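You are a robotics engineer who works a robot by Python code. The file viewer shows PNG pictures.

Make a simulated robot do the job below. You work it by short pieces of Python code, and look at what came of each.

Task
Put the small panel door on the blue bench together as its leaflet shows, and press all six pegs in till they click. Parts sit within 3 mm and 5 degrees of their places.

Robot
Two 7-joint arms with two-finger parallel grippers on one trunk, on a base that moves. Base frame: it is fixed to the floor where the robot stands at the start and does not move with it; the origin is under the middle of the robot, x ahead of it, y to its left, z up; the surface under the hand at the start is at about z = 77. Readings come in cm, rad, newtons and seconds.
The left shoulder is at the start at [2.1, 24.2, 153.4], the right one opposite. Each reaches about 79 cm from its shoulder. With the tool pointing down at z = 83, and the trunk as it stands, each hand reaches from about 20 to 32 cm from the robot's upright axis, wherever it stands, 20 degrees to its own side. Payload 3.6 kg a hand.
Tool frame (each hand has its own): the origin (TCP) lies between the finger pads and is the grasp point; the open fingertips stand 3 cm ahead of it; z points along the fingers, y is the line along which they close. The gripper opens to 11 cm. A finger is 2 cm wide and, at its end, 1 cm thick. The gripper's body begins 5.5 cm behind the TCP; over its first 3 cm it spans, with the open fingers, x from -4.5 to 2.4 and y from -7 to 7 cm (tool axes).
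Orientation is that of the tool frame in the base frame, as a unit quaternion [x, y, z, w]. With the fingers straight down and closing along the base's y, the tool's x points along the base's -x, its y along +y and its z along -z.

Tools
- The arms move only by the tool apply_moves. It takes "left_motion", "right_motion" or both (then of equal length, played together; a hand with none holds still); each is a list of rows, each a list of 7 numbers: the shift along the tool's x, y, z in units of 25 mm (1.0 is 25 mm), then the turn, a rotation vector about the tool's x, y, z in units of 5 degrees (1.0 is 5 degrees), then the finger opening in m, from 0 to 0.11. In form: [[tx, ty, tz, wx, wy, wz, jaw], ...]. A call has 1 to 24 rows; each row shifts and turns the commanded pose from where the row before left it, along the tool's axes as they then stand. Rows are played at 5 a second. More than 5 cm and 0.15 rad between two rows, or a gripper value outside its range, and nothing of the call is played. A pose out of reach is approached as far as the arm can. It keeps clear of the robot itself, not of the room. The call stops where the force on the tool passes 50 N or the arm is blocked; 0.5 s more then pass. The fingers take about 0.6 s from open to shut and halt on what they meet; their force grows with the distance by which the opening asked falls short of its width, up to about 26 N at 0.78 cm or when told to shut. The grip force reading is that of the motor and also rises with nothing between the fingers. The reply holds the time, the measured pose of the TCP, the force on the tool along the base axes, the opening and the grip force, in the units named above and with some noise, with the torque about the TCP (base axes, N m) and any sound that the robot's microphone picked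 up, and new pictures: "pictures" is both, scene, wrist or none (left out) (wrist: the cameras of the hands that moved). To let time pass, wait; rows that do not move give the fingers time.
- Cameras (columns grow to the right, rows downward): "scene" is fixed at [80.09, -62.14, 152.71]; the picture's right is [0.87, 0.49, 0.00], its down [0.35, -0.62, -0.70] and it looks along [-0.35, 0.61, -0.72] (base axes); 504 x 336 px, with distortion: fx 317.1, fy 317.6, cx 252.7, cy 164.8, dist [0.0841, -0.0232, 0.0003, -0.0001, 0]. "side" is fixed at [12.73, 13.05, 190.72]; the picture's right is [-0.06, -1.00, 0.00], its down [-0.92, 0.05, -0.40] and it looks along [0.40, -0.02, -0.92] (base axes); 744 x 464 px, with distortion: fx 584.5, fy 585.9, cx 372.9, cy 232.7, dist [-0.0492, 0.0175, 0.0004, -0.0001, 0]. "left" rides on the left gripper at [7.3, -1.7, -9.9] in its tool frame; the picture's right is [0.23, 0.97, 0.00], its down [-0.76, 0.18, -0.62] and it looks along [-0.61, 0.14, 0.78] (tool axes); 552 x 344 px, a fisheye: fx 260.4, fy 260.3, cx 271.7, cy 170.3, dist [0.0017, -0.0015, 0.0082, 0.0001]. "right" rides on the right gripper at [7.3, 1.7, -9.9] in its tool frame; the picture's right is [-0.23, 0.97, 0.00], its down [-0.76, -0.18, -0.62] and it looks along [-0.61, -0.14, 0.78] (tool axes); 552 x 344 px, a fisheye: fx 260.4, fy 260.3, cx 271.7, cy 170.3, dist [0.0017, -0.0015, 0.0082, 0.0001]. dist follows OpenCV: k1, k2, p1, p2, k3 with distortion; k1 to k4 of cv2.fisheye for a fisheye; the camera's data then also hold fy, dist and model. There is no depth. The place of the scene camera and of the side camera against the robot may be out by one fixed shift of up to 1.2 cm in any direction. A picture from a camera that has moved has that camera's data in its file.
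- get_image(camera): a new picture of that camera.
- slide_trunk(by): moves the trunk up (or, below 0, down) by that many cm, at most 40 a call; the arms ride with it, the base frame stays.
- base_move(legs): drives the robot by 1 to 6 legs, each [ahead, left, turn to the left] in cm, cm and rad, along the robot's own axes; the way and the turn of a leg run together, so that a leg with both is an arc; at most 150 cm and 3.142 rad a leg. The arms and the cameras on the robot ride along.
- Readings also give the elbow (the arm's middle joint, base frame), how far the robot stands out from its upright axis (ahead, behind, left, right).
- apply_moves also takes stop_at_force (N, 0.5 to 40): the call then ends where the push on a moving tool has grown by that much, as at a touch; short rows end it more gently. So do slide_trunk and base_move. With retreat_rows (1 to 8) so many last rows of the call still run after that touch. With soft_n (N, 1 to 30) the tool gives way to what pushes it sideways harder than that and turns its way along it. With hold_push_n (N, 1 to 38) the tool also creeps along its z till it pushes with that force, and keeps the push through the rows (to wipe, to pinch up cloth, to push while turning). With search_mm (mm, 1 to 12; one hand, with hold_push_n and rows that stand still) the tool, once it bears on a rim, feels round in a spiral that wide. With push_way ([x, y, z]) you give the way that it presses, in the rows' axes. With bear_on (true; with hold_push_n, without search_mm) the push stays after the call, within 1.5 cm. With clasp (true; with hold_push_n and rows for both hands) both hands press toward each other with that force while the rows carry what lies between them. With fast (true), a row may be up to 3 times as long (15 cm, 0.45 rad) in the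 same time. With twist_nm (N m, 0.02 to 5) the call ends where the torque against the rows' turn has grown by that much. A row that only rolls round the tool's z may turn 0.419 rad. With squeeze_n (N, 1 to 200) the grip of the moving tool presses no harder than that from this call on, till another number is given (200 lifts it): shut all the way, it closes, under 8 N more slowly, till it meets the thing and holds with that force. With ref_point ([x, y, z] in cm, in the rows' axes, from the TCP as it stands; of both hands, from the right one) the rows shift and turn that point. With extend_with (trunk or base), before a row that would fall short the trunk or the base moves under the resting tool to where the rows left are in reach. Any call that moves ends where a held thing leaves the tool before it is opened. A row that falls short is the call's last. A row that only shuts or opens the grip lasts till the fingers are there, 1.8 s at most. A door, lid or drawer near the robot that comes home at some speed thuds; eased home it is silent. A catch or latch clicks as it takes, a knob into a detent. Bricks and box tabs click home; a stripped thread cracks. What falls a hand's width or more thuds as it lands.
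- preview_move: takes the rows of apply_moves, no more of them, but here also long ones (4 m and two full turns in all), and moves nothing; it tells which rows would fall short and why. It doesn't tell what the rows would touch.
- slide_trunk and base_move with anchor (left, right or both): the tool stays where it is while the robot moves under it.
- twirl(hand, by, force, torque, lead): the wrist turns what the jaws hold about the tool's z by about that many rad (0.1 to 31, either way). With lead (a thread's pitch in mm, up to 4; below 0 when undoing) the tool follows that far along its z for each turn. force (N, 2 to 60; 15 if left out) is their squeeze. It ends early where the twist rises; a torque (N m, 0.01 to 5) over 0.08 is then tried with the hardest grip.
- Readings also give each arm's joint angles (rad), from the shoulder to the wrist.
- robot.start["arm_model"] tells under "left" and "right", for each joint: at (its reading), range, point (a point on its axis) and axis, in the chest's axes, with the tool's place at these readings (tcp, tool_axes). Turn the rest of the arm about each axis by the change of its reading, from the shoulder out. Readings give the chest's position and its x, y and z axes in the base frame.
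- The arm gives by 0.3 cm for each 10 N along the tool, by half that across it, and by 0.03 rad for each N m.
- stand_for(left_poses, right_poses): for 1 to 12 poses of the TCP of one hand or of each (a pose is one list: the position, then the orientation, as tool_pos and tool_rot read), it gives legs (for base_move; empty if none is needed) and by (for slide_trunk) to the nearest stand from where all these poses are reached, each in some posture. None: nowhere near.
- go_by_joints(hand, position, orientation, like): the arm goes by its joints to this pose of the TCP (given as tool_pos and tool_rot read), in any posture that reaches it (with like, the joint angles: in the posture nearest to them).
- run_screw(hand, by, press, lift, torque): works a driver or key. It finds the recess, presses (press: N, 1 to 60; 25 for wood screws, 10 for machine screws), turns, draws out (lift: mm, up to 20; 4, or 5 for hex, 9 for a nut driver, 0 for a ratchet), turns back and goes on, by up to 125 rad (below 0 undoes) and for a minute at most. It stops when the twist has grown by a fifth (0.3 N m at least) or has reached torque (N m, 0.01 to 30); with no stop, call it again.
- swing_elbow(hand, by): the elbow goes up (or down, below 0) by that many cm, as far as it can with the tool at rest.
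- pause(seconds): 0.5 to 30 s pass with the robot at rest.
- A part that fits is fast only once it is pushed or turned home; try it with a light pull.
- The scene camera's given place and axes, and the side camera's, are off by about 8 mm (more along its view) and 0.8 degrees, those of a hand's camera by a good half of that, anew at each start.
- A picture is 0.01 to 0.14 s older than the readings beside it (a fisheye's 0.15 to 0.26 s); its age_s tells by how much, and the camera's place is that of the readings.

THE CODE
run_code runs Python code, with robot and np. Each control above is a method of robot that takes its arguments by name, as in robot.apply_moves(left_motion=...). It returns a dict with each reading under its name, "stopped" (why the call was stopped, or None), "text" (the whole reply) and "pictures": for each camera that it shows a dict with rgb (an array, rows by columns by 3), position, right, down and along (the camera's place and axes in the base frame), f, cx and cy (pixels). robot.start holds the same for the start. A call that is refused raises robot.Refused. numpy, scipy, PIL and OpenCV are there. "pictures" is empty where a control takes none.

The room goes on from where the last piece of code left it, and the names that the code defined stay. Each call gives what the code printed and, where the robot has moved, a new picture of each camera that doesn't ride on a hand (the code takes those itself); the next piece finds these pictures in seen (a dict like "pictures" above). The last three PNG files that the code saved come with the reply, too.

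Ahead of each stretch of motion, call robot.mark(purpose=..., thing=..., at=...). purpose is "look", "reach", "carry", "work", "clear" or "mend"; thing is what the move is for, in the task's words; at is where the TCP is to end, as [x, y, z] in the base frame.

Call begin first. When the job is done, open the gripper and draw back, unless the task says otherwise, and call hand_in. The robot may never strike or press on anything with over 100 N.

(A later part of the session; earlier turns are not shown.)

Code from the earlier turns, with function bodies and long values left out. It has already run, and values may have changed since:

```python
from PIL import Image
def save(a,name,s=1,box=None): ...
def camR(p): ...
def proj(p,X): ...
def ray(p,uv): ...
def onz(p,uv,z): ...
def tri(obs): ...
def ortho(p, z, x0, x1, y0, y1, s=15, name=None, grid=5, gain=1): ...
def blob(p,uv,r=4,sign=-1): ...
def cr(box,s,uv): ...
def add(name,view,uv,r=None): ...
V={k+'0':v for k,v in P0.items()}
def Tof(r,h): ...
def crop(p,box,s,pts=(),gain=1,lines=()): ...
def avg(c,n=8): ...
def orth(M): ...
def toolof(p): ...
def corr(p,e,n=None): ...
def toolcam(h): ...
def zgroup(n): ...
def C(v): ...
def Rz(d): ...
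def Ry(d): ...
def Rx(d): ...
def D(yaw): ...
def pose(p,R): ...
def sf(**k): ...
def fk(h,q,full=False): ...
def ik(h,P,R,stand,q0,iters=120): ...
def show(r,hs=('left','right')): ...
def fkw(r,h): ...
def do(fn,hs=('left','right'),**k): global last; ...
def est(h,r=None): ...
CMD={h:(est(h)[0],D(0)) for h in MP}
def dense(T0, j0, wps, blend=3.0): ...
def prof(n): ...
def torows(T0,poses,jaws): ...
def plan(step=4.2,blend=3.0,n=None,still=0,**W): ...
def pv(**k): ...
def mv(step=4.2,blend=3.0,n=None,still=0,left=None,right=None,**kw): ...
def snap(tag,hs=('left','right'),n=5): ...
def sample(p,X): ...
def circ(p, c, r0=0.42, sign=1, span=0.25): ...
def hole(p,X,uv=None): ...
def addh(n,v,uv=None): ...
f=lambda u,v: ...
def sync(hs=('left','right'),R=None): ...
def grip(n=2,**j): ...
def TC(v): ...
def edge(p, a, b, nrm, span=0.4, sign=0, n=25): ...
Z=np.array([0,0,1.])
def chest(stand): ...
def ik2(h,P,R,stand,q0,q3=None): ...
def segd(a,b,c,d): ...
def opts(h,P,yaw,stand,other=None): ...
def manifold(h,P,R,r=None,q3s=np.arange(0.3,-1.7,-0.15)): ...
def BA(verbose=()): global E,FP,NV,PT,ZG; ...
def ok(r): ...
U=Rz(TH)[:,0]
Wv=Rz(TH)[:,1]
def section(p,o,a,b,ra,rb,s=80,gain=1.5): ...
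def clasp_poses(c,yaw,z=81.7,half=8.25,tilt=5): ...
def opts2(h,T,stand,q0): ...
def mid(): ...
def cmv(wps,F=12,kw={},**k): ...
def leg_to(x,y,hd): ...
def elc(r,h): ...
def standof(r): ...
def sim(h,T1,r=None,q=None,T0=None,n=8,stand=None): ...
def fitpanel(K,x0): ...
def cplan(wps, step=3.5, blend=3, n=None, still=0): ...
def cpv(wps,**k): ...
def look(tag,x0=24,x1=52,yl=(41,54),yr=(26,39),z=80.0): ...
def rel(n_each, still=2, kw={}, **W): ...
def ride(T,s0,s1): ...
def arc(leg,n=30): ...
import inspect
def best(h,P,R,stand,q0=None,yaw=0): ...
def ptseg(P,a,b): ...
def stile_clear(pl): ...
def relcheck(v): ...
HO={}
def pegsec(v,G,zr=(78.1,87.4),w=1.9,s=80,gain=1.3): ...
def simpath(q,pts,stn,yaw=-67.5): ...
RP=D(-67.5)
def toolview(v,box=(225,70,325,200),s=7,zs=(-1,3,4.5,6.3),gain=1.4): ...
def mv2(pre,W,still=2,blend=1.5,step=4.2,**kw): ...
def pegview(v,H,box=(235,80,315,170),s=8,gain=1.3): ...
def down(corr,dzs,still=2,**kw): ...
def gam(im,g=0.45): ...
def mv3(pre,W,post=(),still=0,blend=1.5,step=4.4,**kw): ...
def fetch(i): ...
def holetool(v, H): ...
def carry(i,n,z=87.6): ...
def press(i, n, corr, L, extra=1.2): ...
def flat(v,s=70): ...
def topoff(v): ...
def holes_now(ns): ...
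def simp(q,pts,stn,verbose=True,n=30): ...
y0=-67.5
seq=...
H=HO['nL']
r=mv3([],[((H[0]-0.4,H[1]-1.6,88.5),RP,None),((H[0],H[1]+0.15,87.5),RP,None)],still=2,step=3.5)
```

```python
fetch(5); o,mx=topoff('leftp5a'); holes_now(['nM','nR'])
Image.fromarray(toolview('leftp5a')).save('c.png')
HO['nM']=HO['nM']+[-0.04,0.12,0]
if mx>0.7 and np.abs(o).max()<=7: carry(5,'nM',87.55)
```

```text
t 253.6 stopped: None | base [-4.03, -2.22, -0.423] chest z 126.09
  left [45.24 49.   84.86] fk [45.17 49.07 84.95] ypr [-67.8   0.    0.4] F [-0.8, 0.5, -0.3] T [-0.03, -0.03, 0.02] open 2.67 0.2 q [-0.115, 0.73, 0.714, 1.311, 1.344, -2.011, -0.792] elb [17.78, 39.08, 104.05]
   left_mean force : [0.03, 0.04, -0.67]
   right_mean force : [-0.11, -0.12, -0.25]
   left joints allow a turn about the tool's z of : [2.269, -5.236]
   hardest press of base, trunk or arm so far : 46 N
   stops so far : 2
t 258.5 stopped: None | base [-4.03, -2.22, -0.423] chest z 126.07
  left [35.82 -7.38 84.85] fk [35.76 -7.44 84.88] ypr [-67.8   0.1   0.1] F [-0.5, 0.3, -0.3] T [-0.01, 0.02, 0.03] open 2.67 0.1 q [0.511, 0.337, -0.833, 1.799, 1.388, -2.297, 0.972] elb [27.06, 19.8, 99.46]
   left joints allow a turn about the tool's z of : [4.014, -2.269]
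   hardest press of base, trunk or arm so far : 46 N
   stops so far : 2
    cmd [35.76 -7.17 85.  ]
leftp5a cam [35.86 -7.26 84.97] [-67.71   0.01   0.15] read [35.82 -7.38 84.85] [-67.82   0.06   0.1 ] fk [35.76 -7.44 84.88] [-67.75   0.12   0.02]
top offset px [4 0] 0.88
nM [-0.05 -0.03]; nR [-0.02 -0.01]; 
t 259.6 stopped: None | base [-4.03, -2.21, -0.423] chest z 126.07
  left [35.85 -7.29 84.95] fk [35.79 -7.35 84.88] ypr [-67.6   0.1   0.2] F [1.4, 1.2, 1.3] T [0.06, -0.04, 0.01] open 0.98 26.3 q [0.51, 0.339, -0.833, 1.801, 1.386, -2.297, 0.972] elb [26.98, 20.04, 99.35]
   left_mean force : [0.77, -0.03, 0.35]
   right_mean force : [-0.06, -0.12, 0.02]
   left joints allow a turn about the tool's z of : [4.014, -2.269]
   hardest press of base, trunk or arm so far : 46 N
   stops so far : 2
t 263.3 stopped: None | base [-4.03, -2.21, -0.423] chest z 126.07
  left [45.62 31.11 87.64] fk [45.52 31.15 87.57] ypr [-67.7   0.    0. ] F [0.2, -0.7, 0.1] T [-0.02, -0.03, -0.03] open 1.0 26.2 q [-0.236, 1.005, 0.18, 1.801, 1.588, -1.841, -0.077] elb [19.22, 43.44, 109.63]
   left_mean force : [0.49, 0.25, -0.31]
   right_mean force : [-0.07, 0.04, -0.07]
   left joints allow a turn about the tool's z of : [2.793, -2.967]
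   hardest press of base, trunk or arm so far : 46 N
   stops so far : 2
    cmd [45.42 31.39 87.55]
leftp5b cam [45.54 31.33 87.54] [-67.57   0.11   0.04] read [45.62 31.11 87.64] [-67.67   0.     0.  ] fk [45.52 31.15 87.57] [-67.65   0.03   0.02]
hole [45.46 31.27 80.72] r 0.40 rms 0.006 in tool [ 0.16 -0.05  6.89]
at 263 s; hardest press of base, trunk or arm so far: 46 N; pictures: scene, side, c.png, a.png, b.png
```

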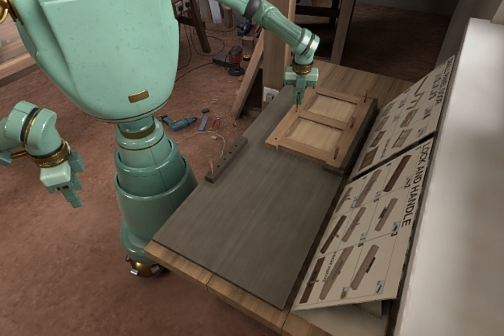

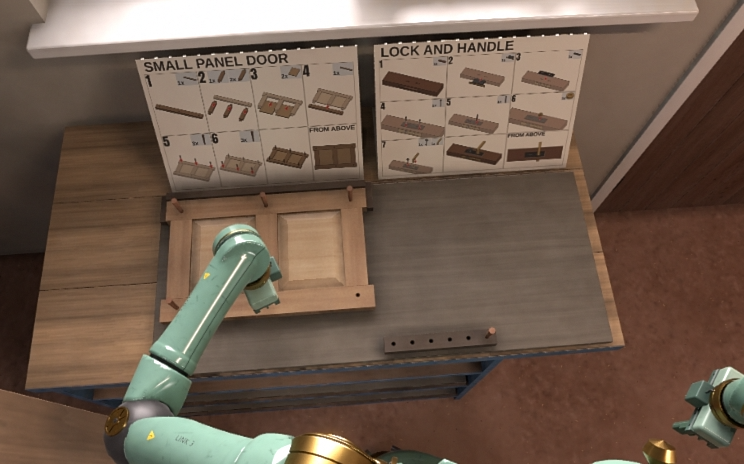

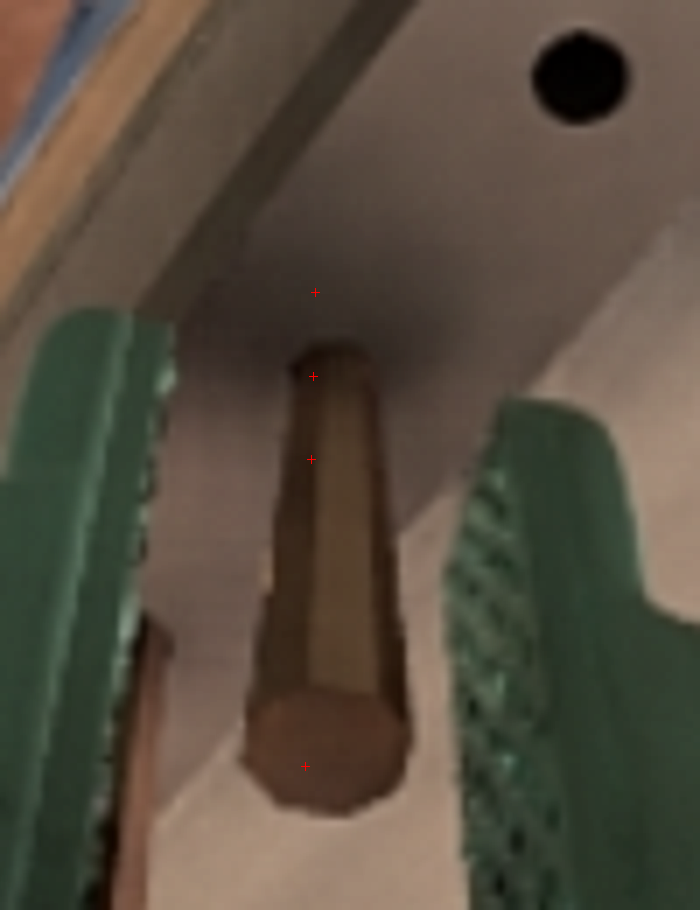

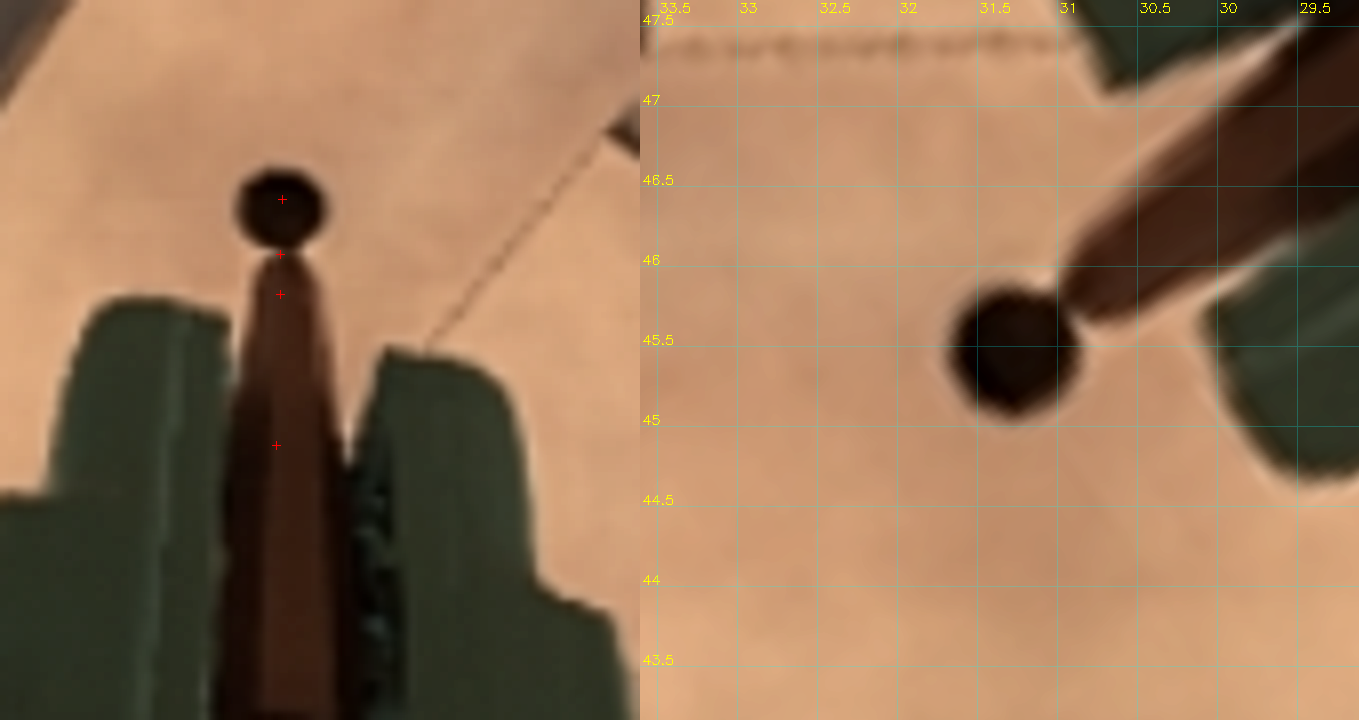

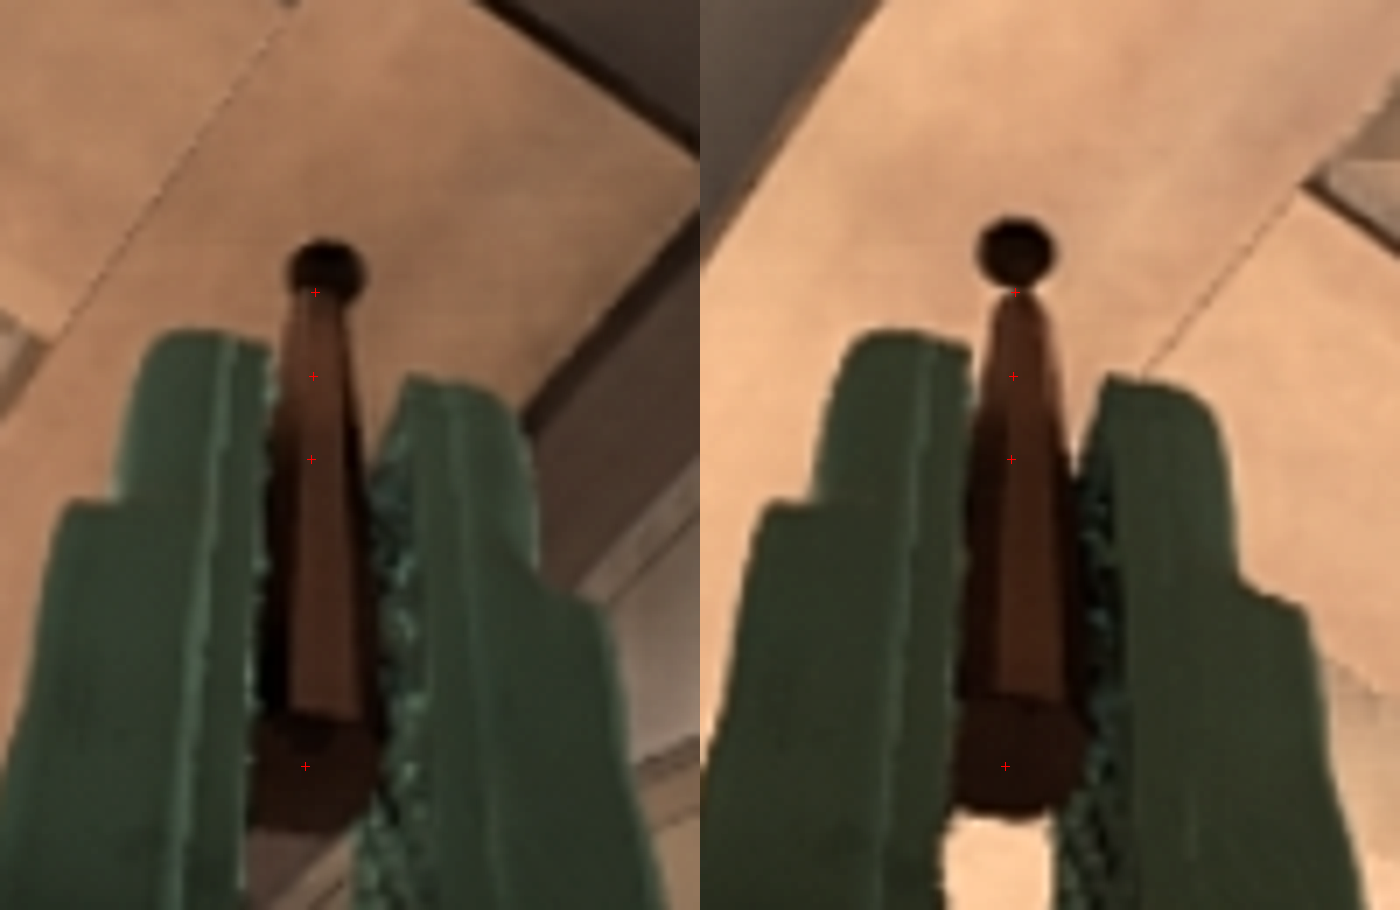

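```python
print(press(5,'nM',(-0.11,0.1),5.97))
```

```text
t 264.7 stopped: None | base [-4.03, -2.21, -0.423] chest z 126.08
  left [45.23 31.2  86.24] fk [45.34 31.28 86.15] ypr [-67.7   0.1   0.1] F [-0.9, -0.3, 2.1] T [0.01, -0.02, 0.02] open 1.0 26.0 q [-0.232, 0.976, 0.164, 1.775, 1.543, -1.81, -0.112] elb [19.07, 43.05, 108.73]
   left joints allow a turn about the tool's z of : [2.793, -3.142]
   hardest press of base, trunk or arm so far : 46 N
   stops so far : 2
depth 0.50
t 267.1 stopped: None | base [-4.03, -2.21, -0.423] chest z 126.14
  left [45.36 31.27 84.51] fk [45.28 31.2  84.59] ypr [-67.7   0.1   0.5] F [-0.2, -0.4, 17.4] T [0.03, 0.05, 0.03] open 0.98 25.9 q [-0.208, 0.944, 0.131, 1.735, 1.492, -1.775, -0.15] elb [19.09, 42.07, 108.22]
   left joints allow a turn about the tool's z of : [2.793, -3.142]
   heard : snap
   hardest press of base, trunk or arm so far : 46 N
   stops so far : 2
leftp5c cam [45.29 31.36 84.59] [-67.71   0.07   0.41] read [45.36 31.27 84.51] [-67.73   0.07   0.51] fk [45.28 31.2  84.59] [-67.66  -0.05   0.31]
t 268.1 stopped: None | base [-4.03, -2.21, -0.423] chest z 126.09
  left [45.24 31.32 84.71] fk [45.21 31.45 84.61] ypr [-67.7   0.2   0. ] F [0.0, 0.4, -4.2] T [0.02, 0.01, 0.02] open 0.98 26.1 q [-0.216, 0.939, 0.145, 1.744, 1.499, -1.794, -0.143] elb [18.83, 42.09, 107.67]
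   left_mean force : [0.63, 0.24, -3.56]
   right_mean force : [-0.07, -0.22, -0.03]
   left joints allow a turn about the tool's z of : [2.793, -3.142]
   hardest press of base, trunk or arm so far : 46 N
   stops so far : 2
leftp5d cam [45.23 31.53 84.69] [-67.63   0.2   -0.1 ] read [45.24 31.32 84.71] [-67.67   0.16   0.03] fk [45.21 31.45 84.61] [-67.64   0.12  -0.03]
snap
at 268 s; hardest press of base, trunk or arm so far: 46 N; pictures: scene, side, b.png
```

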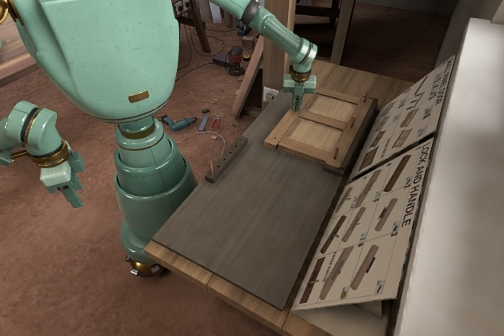

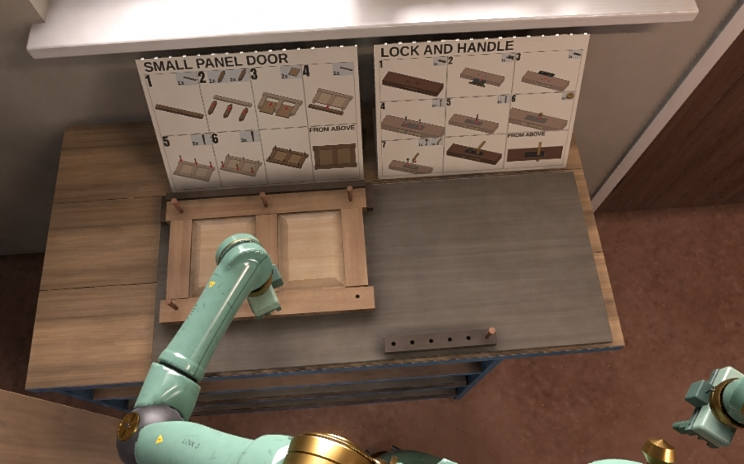

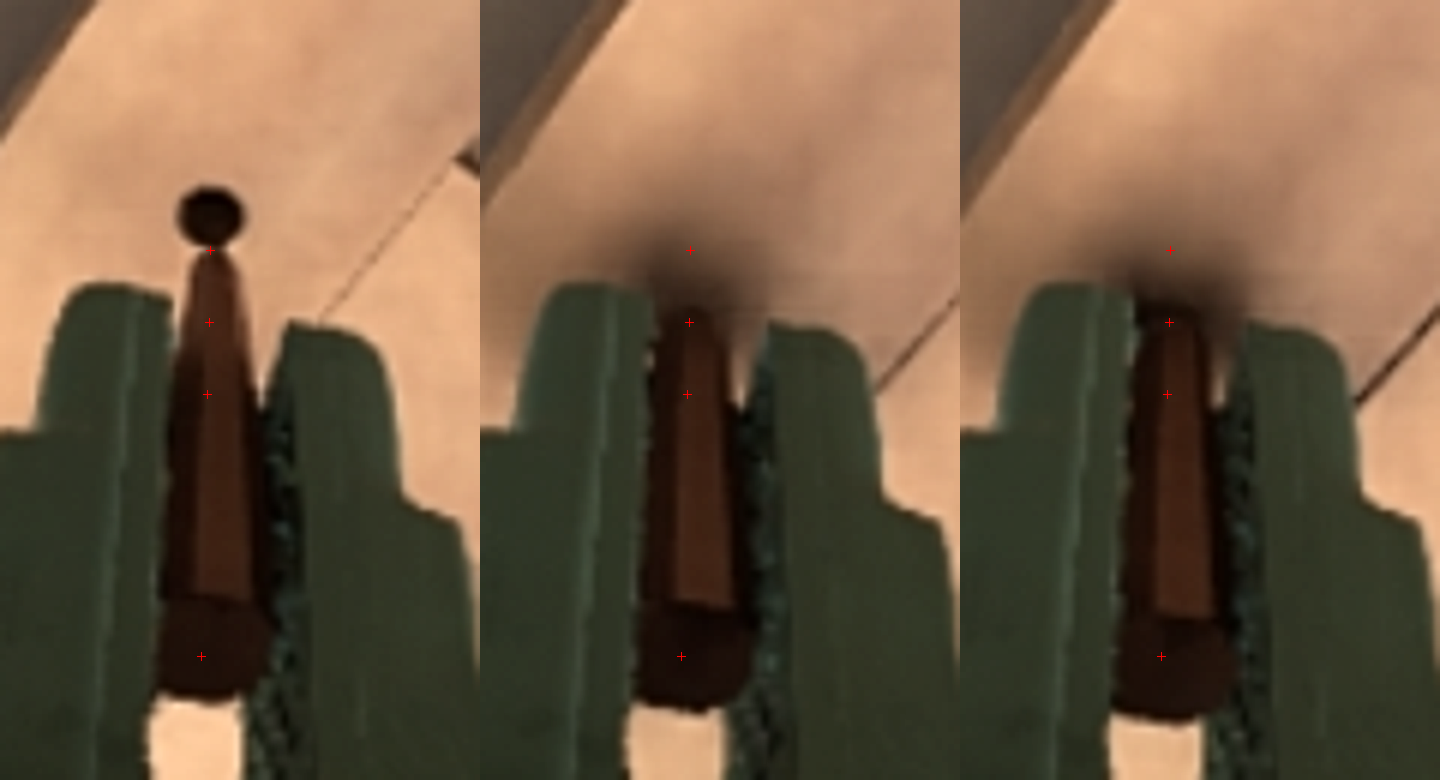

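```python
holes_now(['nR'])
V['sidep5']=avg('side',12)
Image.fromarray(np.vstack([crop(V['sideg1'],(150,270,390,330),6),crop(V['sidep5'],(150,270,390,330),6),crop(V['sidep5'],(150,180,390,240),6)])).save('a.png')
Image.fromarray(np.hstack([ortho(C(v),80.72,41,51,27,37,70,None,grid=1,gain=1.1) for v in ('leftp5b','leftp5d')])).save('b.png')
print(CMD['left'][0])
```

```text
nR [-0.31  0.06]; 
[45.30629016 31.49058339 84.74938944]
at 268 s; hardest press of base, trunk or arm so far: 46 N; pictures: a.png, b.png
```

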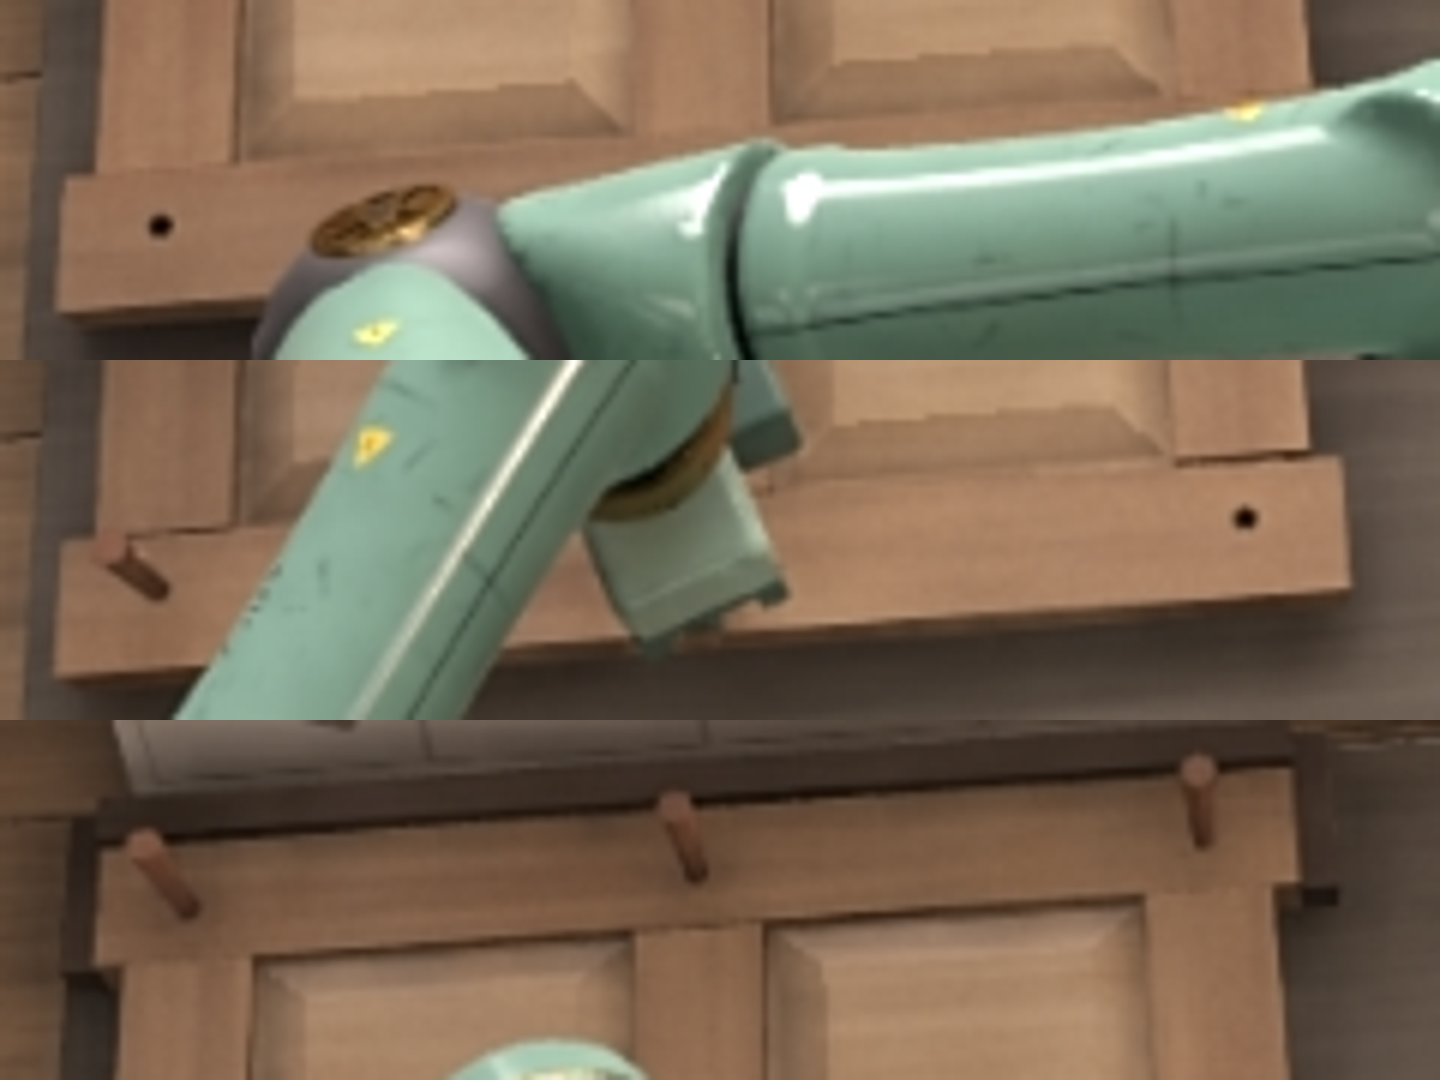

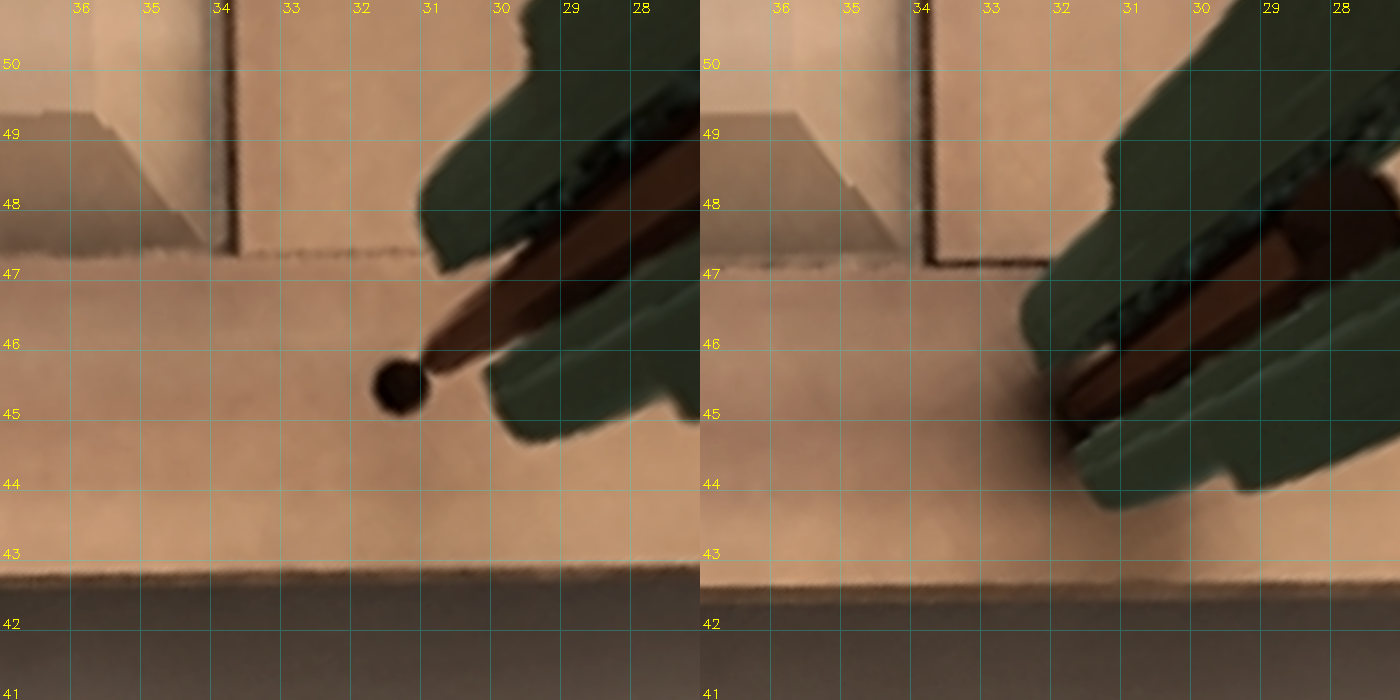

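```python
p0,R=CMD['left']
ds=[0.16*U-0.05*Wv,0.16*U-0.05*Wv,-0.2*Z]
robot.mark(purpose='mend',thing='second stile',at=[*map(float,p0+np.sum(ds,0))])
r=do('apply_moves',hs=('left',),left_motion=[[*map(float,R.T@d/2.5),0,0,0,0] for d in ds]+[[0]*7]*2,stop_at_force=7)
CMD['left']=(p0+np.sum(ds,0),R)
holes_now(['nR']); snap('p5e',('left',)); V['sidep5e']=avg('side',12)
Image.fromarray(np.vstack([crop(V[v],(150,270,390,330),6) for v in ('sidep5','sidep5e')])).save('a.png')
Image.fromarray(np.hstack([ortho(C(v),80.72,41,51,27,37,70,None,grid=1,gain=1.1) for v in ('leftp5d','leftp5e')])).save('b.png')
```

```text
t 269.3 stopped: None | base [-4.03, -2.21, -0.423] chest z 126.12
  left [45.65 31.16 84.59] fk [45.52 31.25 84.63] ypr [-67.7   0.3  -0. ] F [-2.8, 1.0, 1.4] T [0.0, 0.12, -0.02] open 0.98 25.7 q [-0.19, 0.939, 0.127, 1.728, 1.499, -1.798, -0.145] elb [19.33, 42.1, 107.7]
   left_mean force : [-2.8, 0.81, 0.78]
   right_mean force : [-0.24, -0.16, 0.13]
   left joints allow a turn about the tool's z of : [2.793, -3.142]
   hardest press of base, trunk or arm so far : 46 N
   stops so far : 2
nR [-0.    0.04]; 
leftp5e cam [45.57 31.29 84.66] [-67.69   0.16  -0.08] read [45.65 31.16 84.59] [-67.67   0.25  -0.03] fk [45.52 31.25 84.63] [-67.71   0.16  -0.  ]
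at 269 s; hardest press of base, trunk or arm so far: 46 N; pictures: scene, side, a.png, b.png
```

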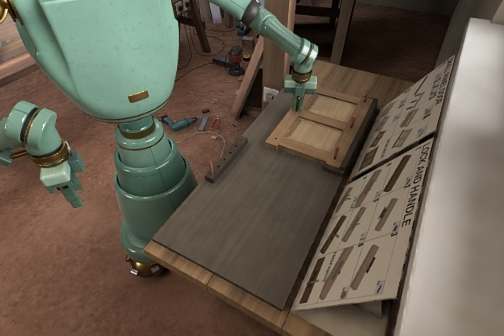

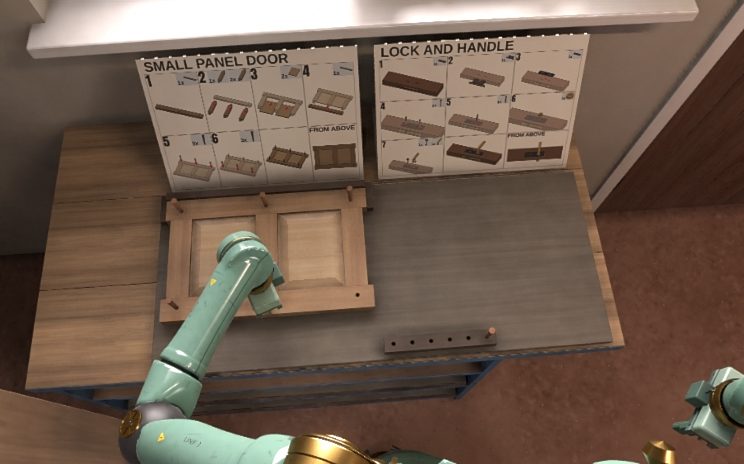

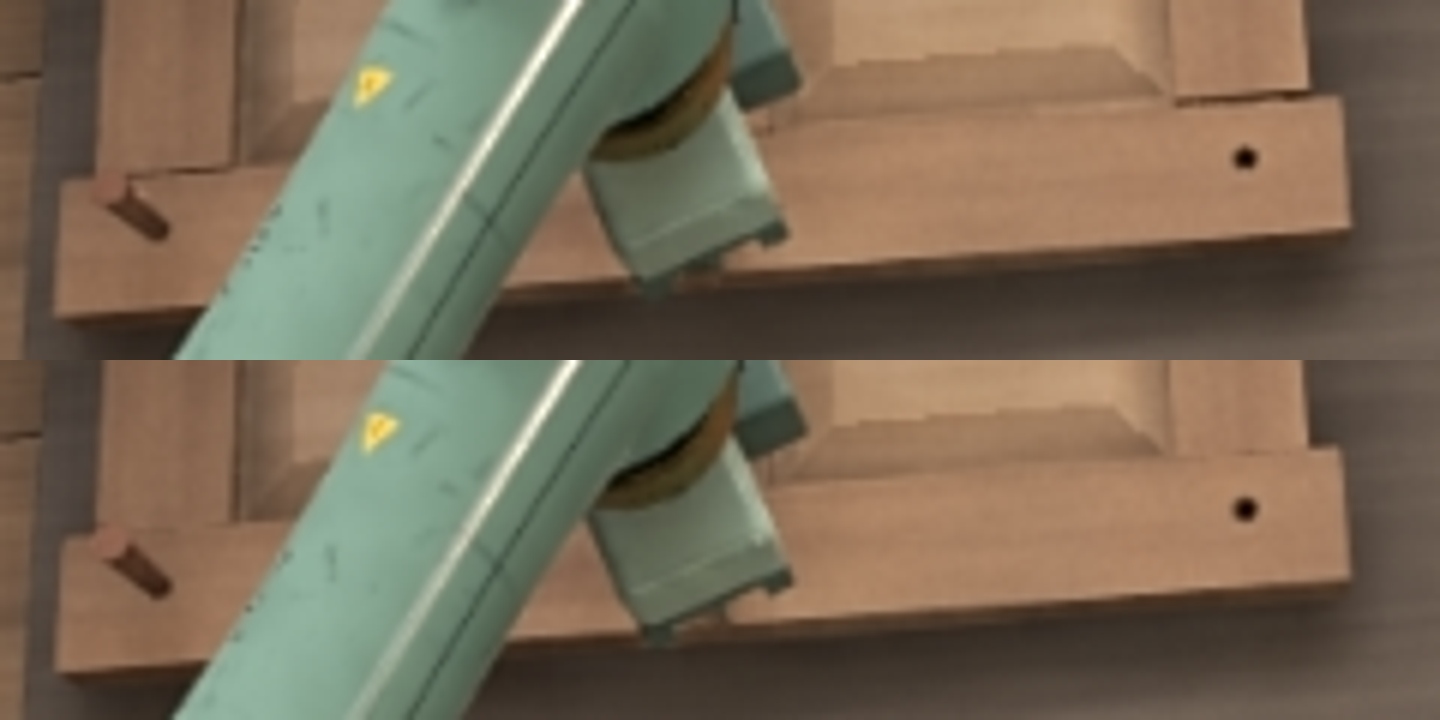

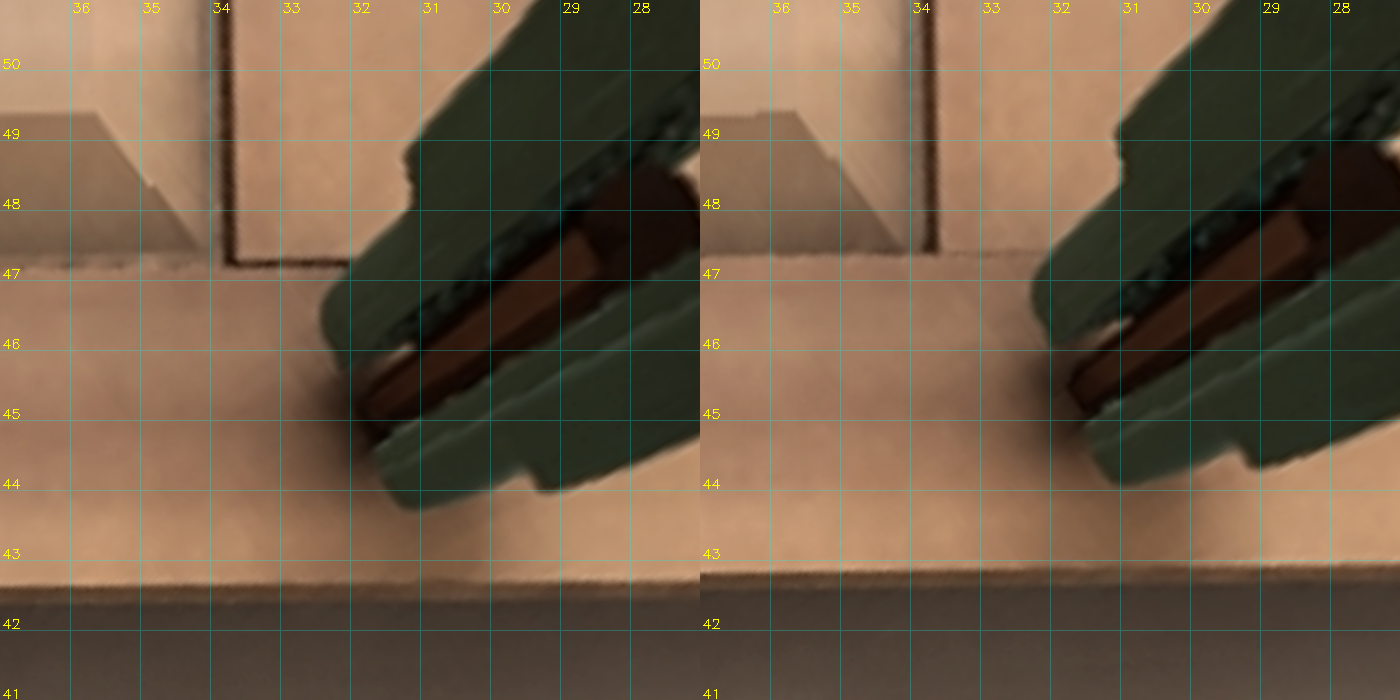

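```python
PT['G6']=PT['G6']+[0.06,0.08,0]
fetch(6); o,mx=topoff('leftp6a'); holes_now(['nR'])
Image.fromarray(toolview('leftp6a')).save('c.png')
HO['nR0']=HO['nR'].copy(); HO['nR']=HO['nR']+[0,0.12,0]
if mx>0.7 and np.abs(o).max()<=7: carry(6,'nR',87.55)
```

```text
t 270.0 stopped: None | base [-4.02, -2.22, -0.423] chest z 126.11
  left [45.66 31.18 84.5 ] fk [45.59 31.23 84.52] ypr [-67.7   0.3  -0. ] F [0.8, -0.2, 0.0] T [0.02, 0.01, 0.02] open 2.66 0.1 q [-0.188, 0.937, 0.126, 1.724, 1.497, -1.794, -0.148] elb [19.29, 41.93, 107.84]
   left_mean force : [-0.82, 0.13, 0.3]
   right_mean force : [-0.06, -0.16, -0.16]
   left joints allow a turn about the tool's z of : [2.793, -3.142]
   hardest press of base, trunk or arm so far : 46 N
   stops so far : 2
t 274.2 stopped: None | base [-4.03, -2.21, -0.423] chest z 126.08
  left [ 35.79 -10.83  84.96] fk [ 35.7  -10.71  84.9 ] ypr [-67.7   0.2   0. ] F [0.3, 0.0, 0.0] T [0.0, 0.0, -0.01] open 2.66 0.1 q [0.581, 0.26, -0.888, 1.698, 1.37, -2.269, 0.986] elb [27.84, 16.68, 99.99]
   left joints allow a turn about the tool's z of : [4.014, -2.269]
   hardest press of base, trunk or arm so far : 46 N
   stops so far : 2
    cmd [ 35.86 -10.66  85.  ]
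leftp6a cam [ 35.76 -10.79  84.98] [-67.78   0.09   0.13] read [ 35.79 -10.83  84.96] [-67.67   0.16   0.03] fk [ 35.7  -10.71  84.9 ] [-67.61   0.14   0.08]
top offset px [3 0] 0.85
nR [-0.    0.04]; 
t 274.8 stopped: None | base [-4.03, -2.21, -0.423] chest z 126.08
  left [ 35.84 -10.82  84.93] fk [ 35.92 -10.78  84.91] ypr [-67.6   0.1   0.2] F [0.4, 0.6, 1.0] T [0.04, -0.03, 0.0] open 0.99 25.9 q [0.583, 0.26, -0.888, 1.696, 1.37, -2.269, 0.986] elb [27.84, 16.68, 99.99]
   left_mean force : [0.68, 0.43, 0.32]
   right_mean force : [0.27, 0.29, -0.11]
   left joints allow a turn about the tool's z of : [4.014, -2.269]
   hardest press of base, trunk or arm so far : 46 N
   stops so far : 2
t 277.7 stopped: None | base [-4.03, -2.22, -0.423] chest z 126.11
  left [45.69 13.45 87.52] fk [45.75 13.46 87.59] ypr [-67.8   0.2   0. ] F [0.1, 0.0, 0.2] T [0.01, -0.01, 0.01] open 0.99 26.3 q [0.3, 0.81, -0.389, 1.878, 1.555, -2.108, 0.456] elb [26.35, 34.87, 104.75]
   left_mean force : [0.47, 0.24, -0.49]
   right_mean force : [0.28, -0.5, -0.07]
   left joints allow a turn about the tool's z of : [3.316, -2.443]
   hardest press of base, trunk or arm so far : 46 N
   stops so far : 2
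    cmd [45.72 13.62 87.55]
leftp6b cam [45.71 13.65 87.52] [-67.6    0.15  -0.04] read [45.69 13.45 87.52] [-67.82   0.16   0.03] fk [45.75 13.46 87.59] [-67.62   0.08   0.07]
hole [45.82 13.57 80.72] r 0.41 rms 0.009 in tool [0.06 0.13 6.84]
at 278 s; hardest press of base, trunk or arm so far: 46 N; pictures: scene, side, c.png, a.png, b.png
```

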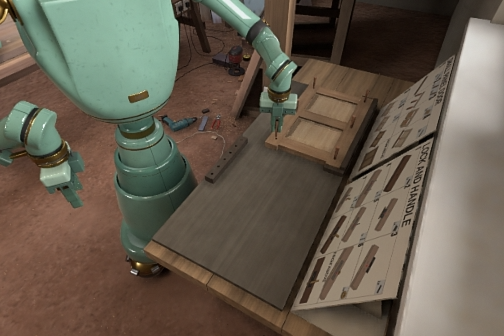

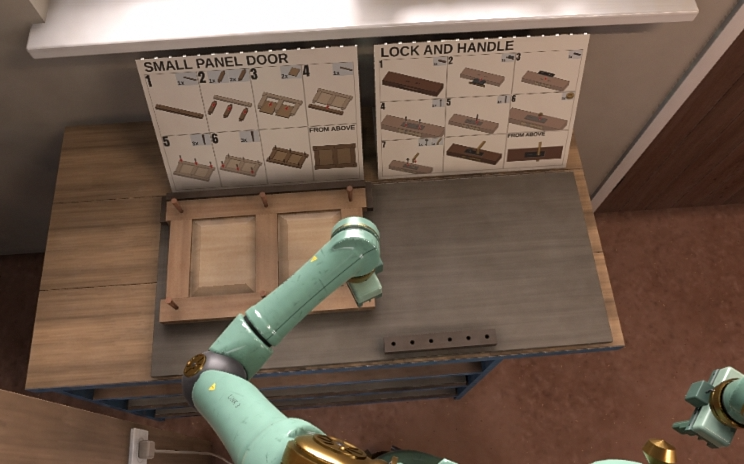

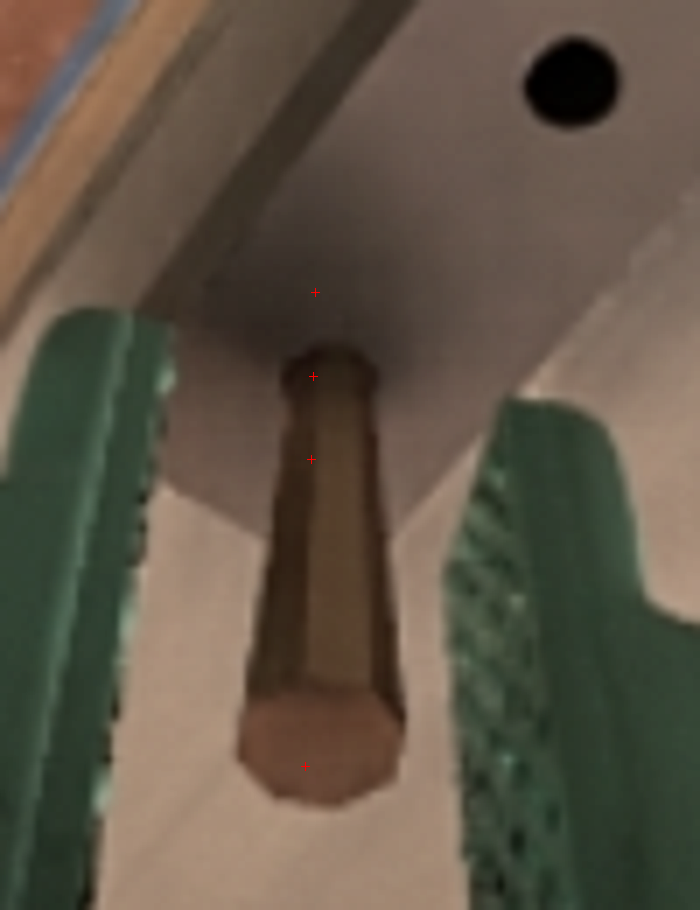

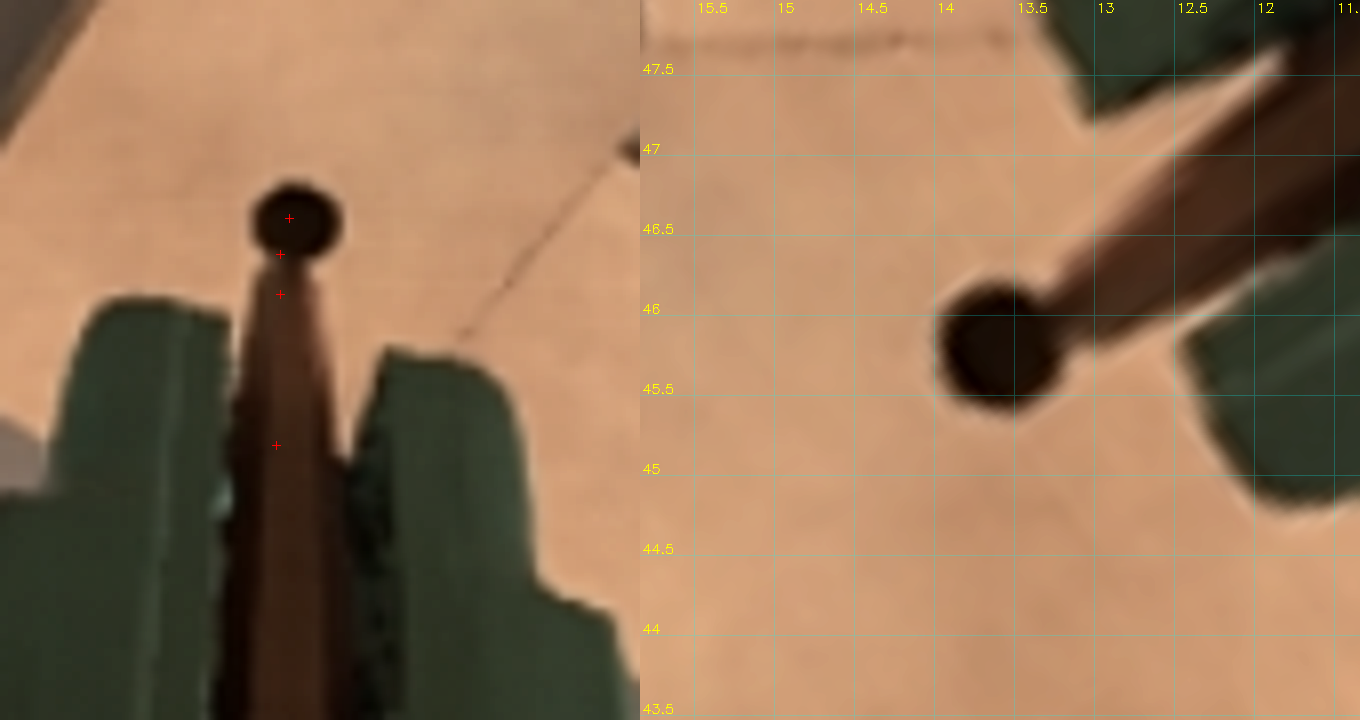

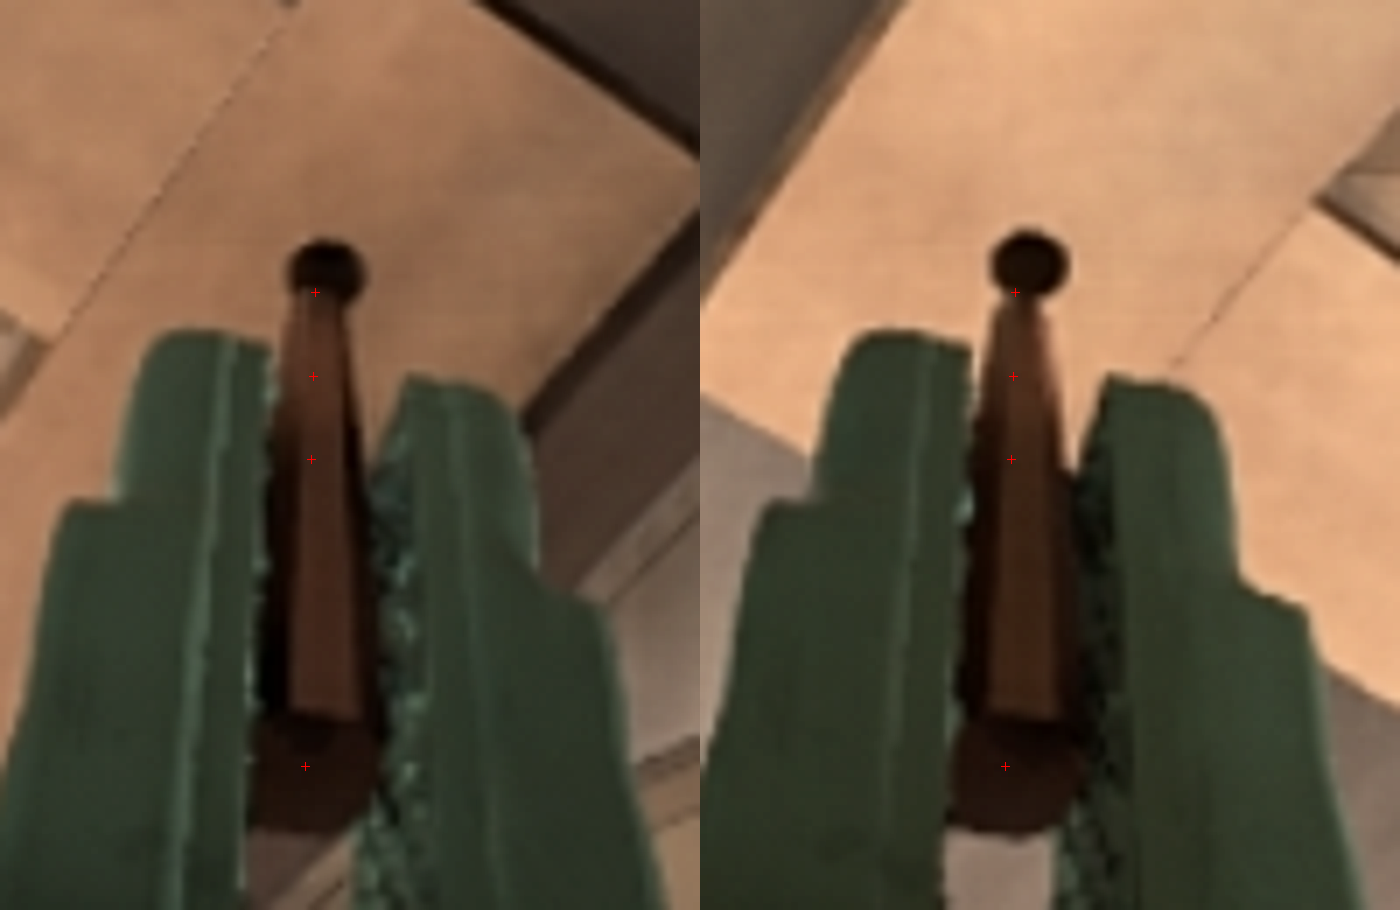

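```python
print(press(6,'nR',(0.13,0.04),5.97))
```

```text
t 279.2 stopped: None | base [-4.03, -2.21, -0.423] chest z 126.11
  left [45.73 13.45 86.26] fk [45.88 13.52 86.25] ypr [-67.8   0.1  -0.1] F [-0.9, 0.1, 2.0] T [-0.04, 0.1, -0.01] open 0.97 25.9 q [0.288, 0.789, -0.389, 1.841, 1.508, -2.07, 0.408] elb [26.08, 34.47, 104.25]
   left joints allow a turn about the tool's z of : [3.316, -2.618]
   hardest press of base, trunk or arm so far : 46 N
   stops so far : 2
depth 0.43
t 281.5 stopped: None | base [-4.03, -2.22, -0.423] chest z 126.12
  left [45.93 13.39 84.65] fk [45.66 13.46 84.52] ypr [-67.6  -0.1   0.3] F [-1.6, -0.4, 19.1] T [-0.03, 0.08, 0.0] open 1.0 25.6 q [0.272, 0.761, -0.393, 1.798, 1.44, -2.011, 0.351] elb [25.47, 34.1, 103.69]
   left joints allow a turn about the tool's z of : [3.316, -3.316]
   heard : snap
   hardest press of base, trunk or arm so far : 46 N
   stops so far : 2
leftp6c cam [45.88 13.72 84.49] [-67.49  -0.21   0.17] read [45.93 13.39 84.65] [-67.57  -0.06   0.32] fk [45.66 13.46 84.52] [-67.62  -0.11   0.11]
t 282.8 stopped: None | base [-4.03, -2.22, -0.423] chest z 126.24
  left [45.84 13.58 84.8 ] fk [45.68 13.56 84.85] ypr [-67.7   0.   -0.2] F [-0.9, -0.2, -4.3] T [-0.07, 0.07, 0.04] open 0.97 26.3 q [0.271, 0.77, -0.394, 1.81, 1.452, -2.019, 0.363] elb [25.55, 34.46, 103.9]
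   left_mean force : [-0.33, -0.67, -4.38]
   right_mean force : [0.4, -0.25, -0.01]
   left joints allow a turn about the tool's z of : [3.316, -2.618]
   hardest press of base, trunk or arm so far : 46 N
   stops so far : 2
leftp6d cam [45.73 13.73 84.73] [-67.61   0.13  -0.07] read [45.84 13.58 84.8 ] [-67.73   0.03  -0.16] fk [45.68 13.56 84.85] [-67.63   0.03  -0.01]
snap
at 283 s; hardest press of base, trunk or arm so far: 46 N; pictures: scene, side, b.png
```

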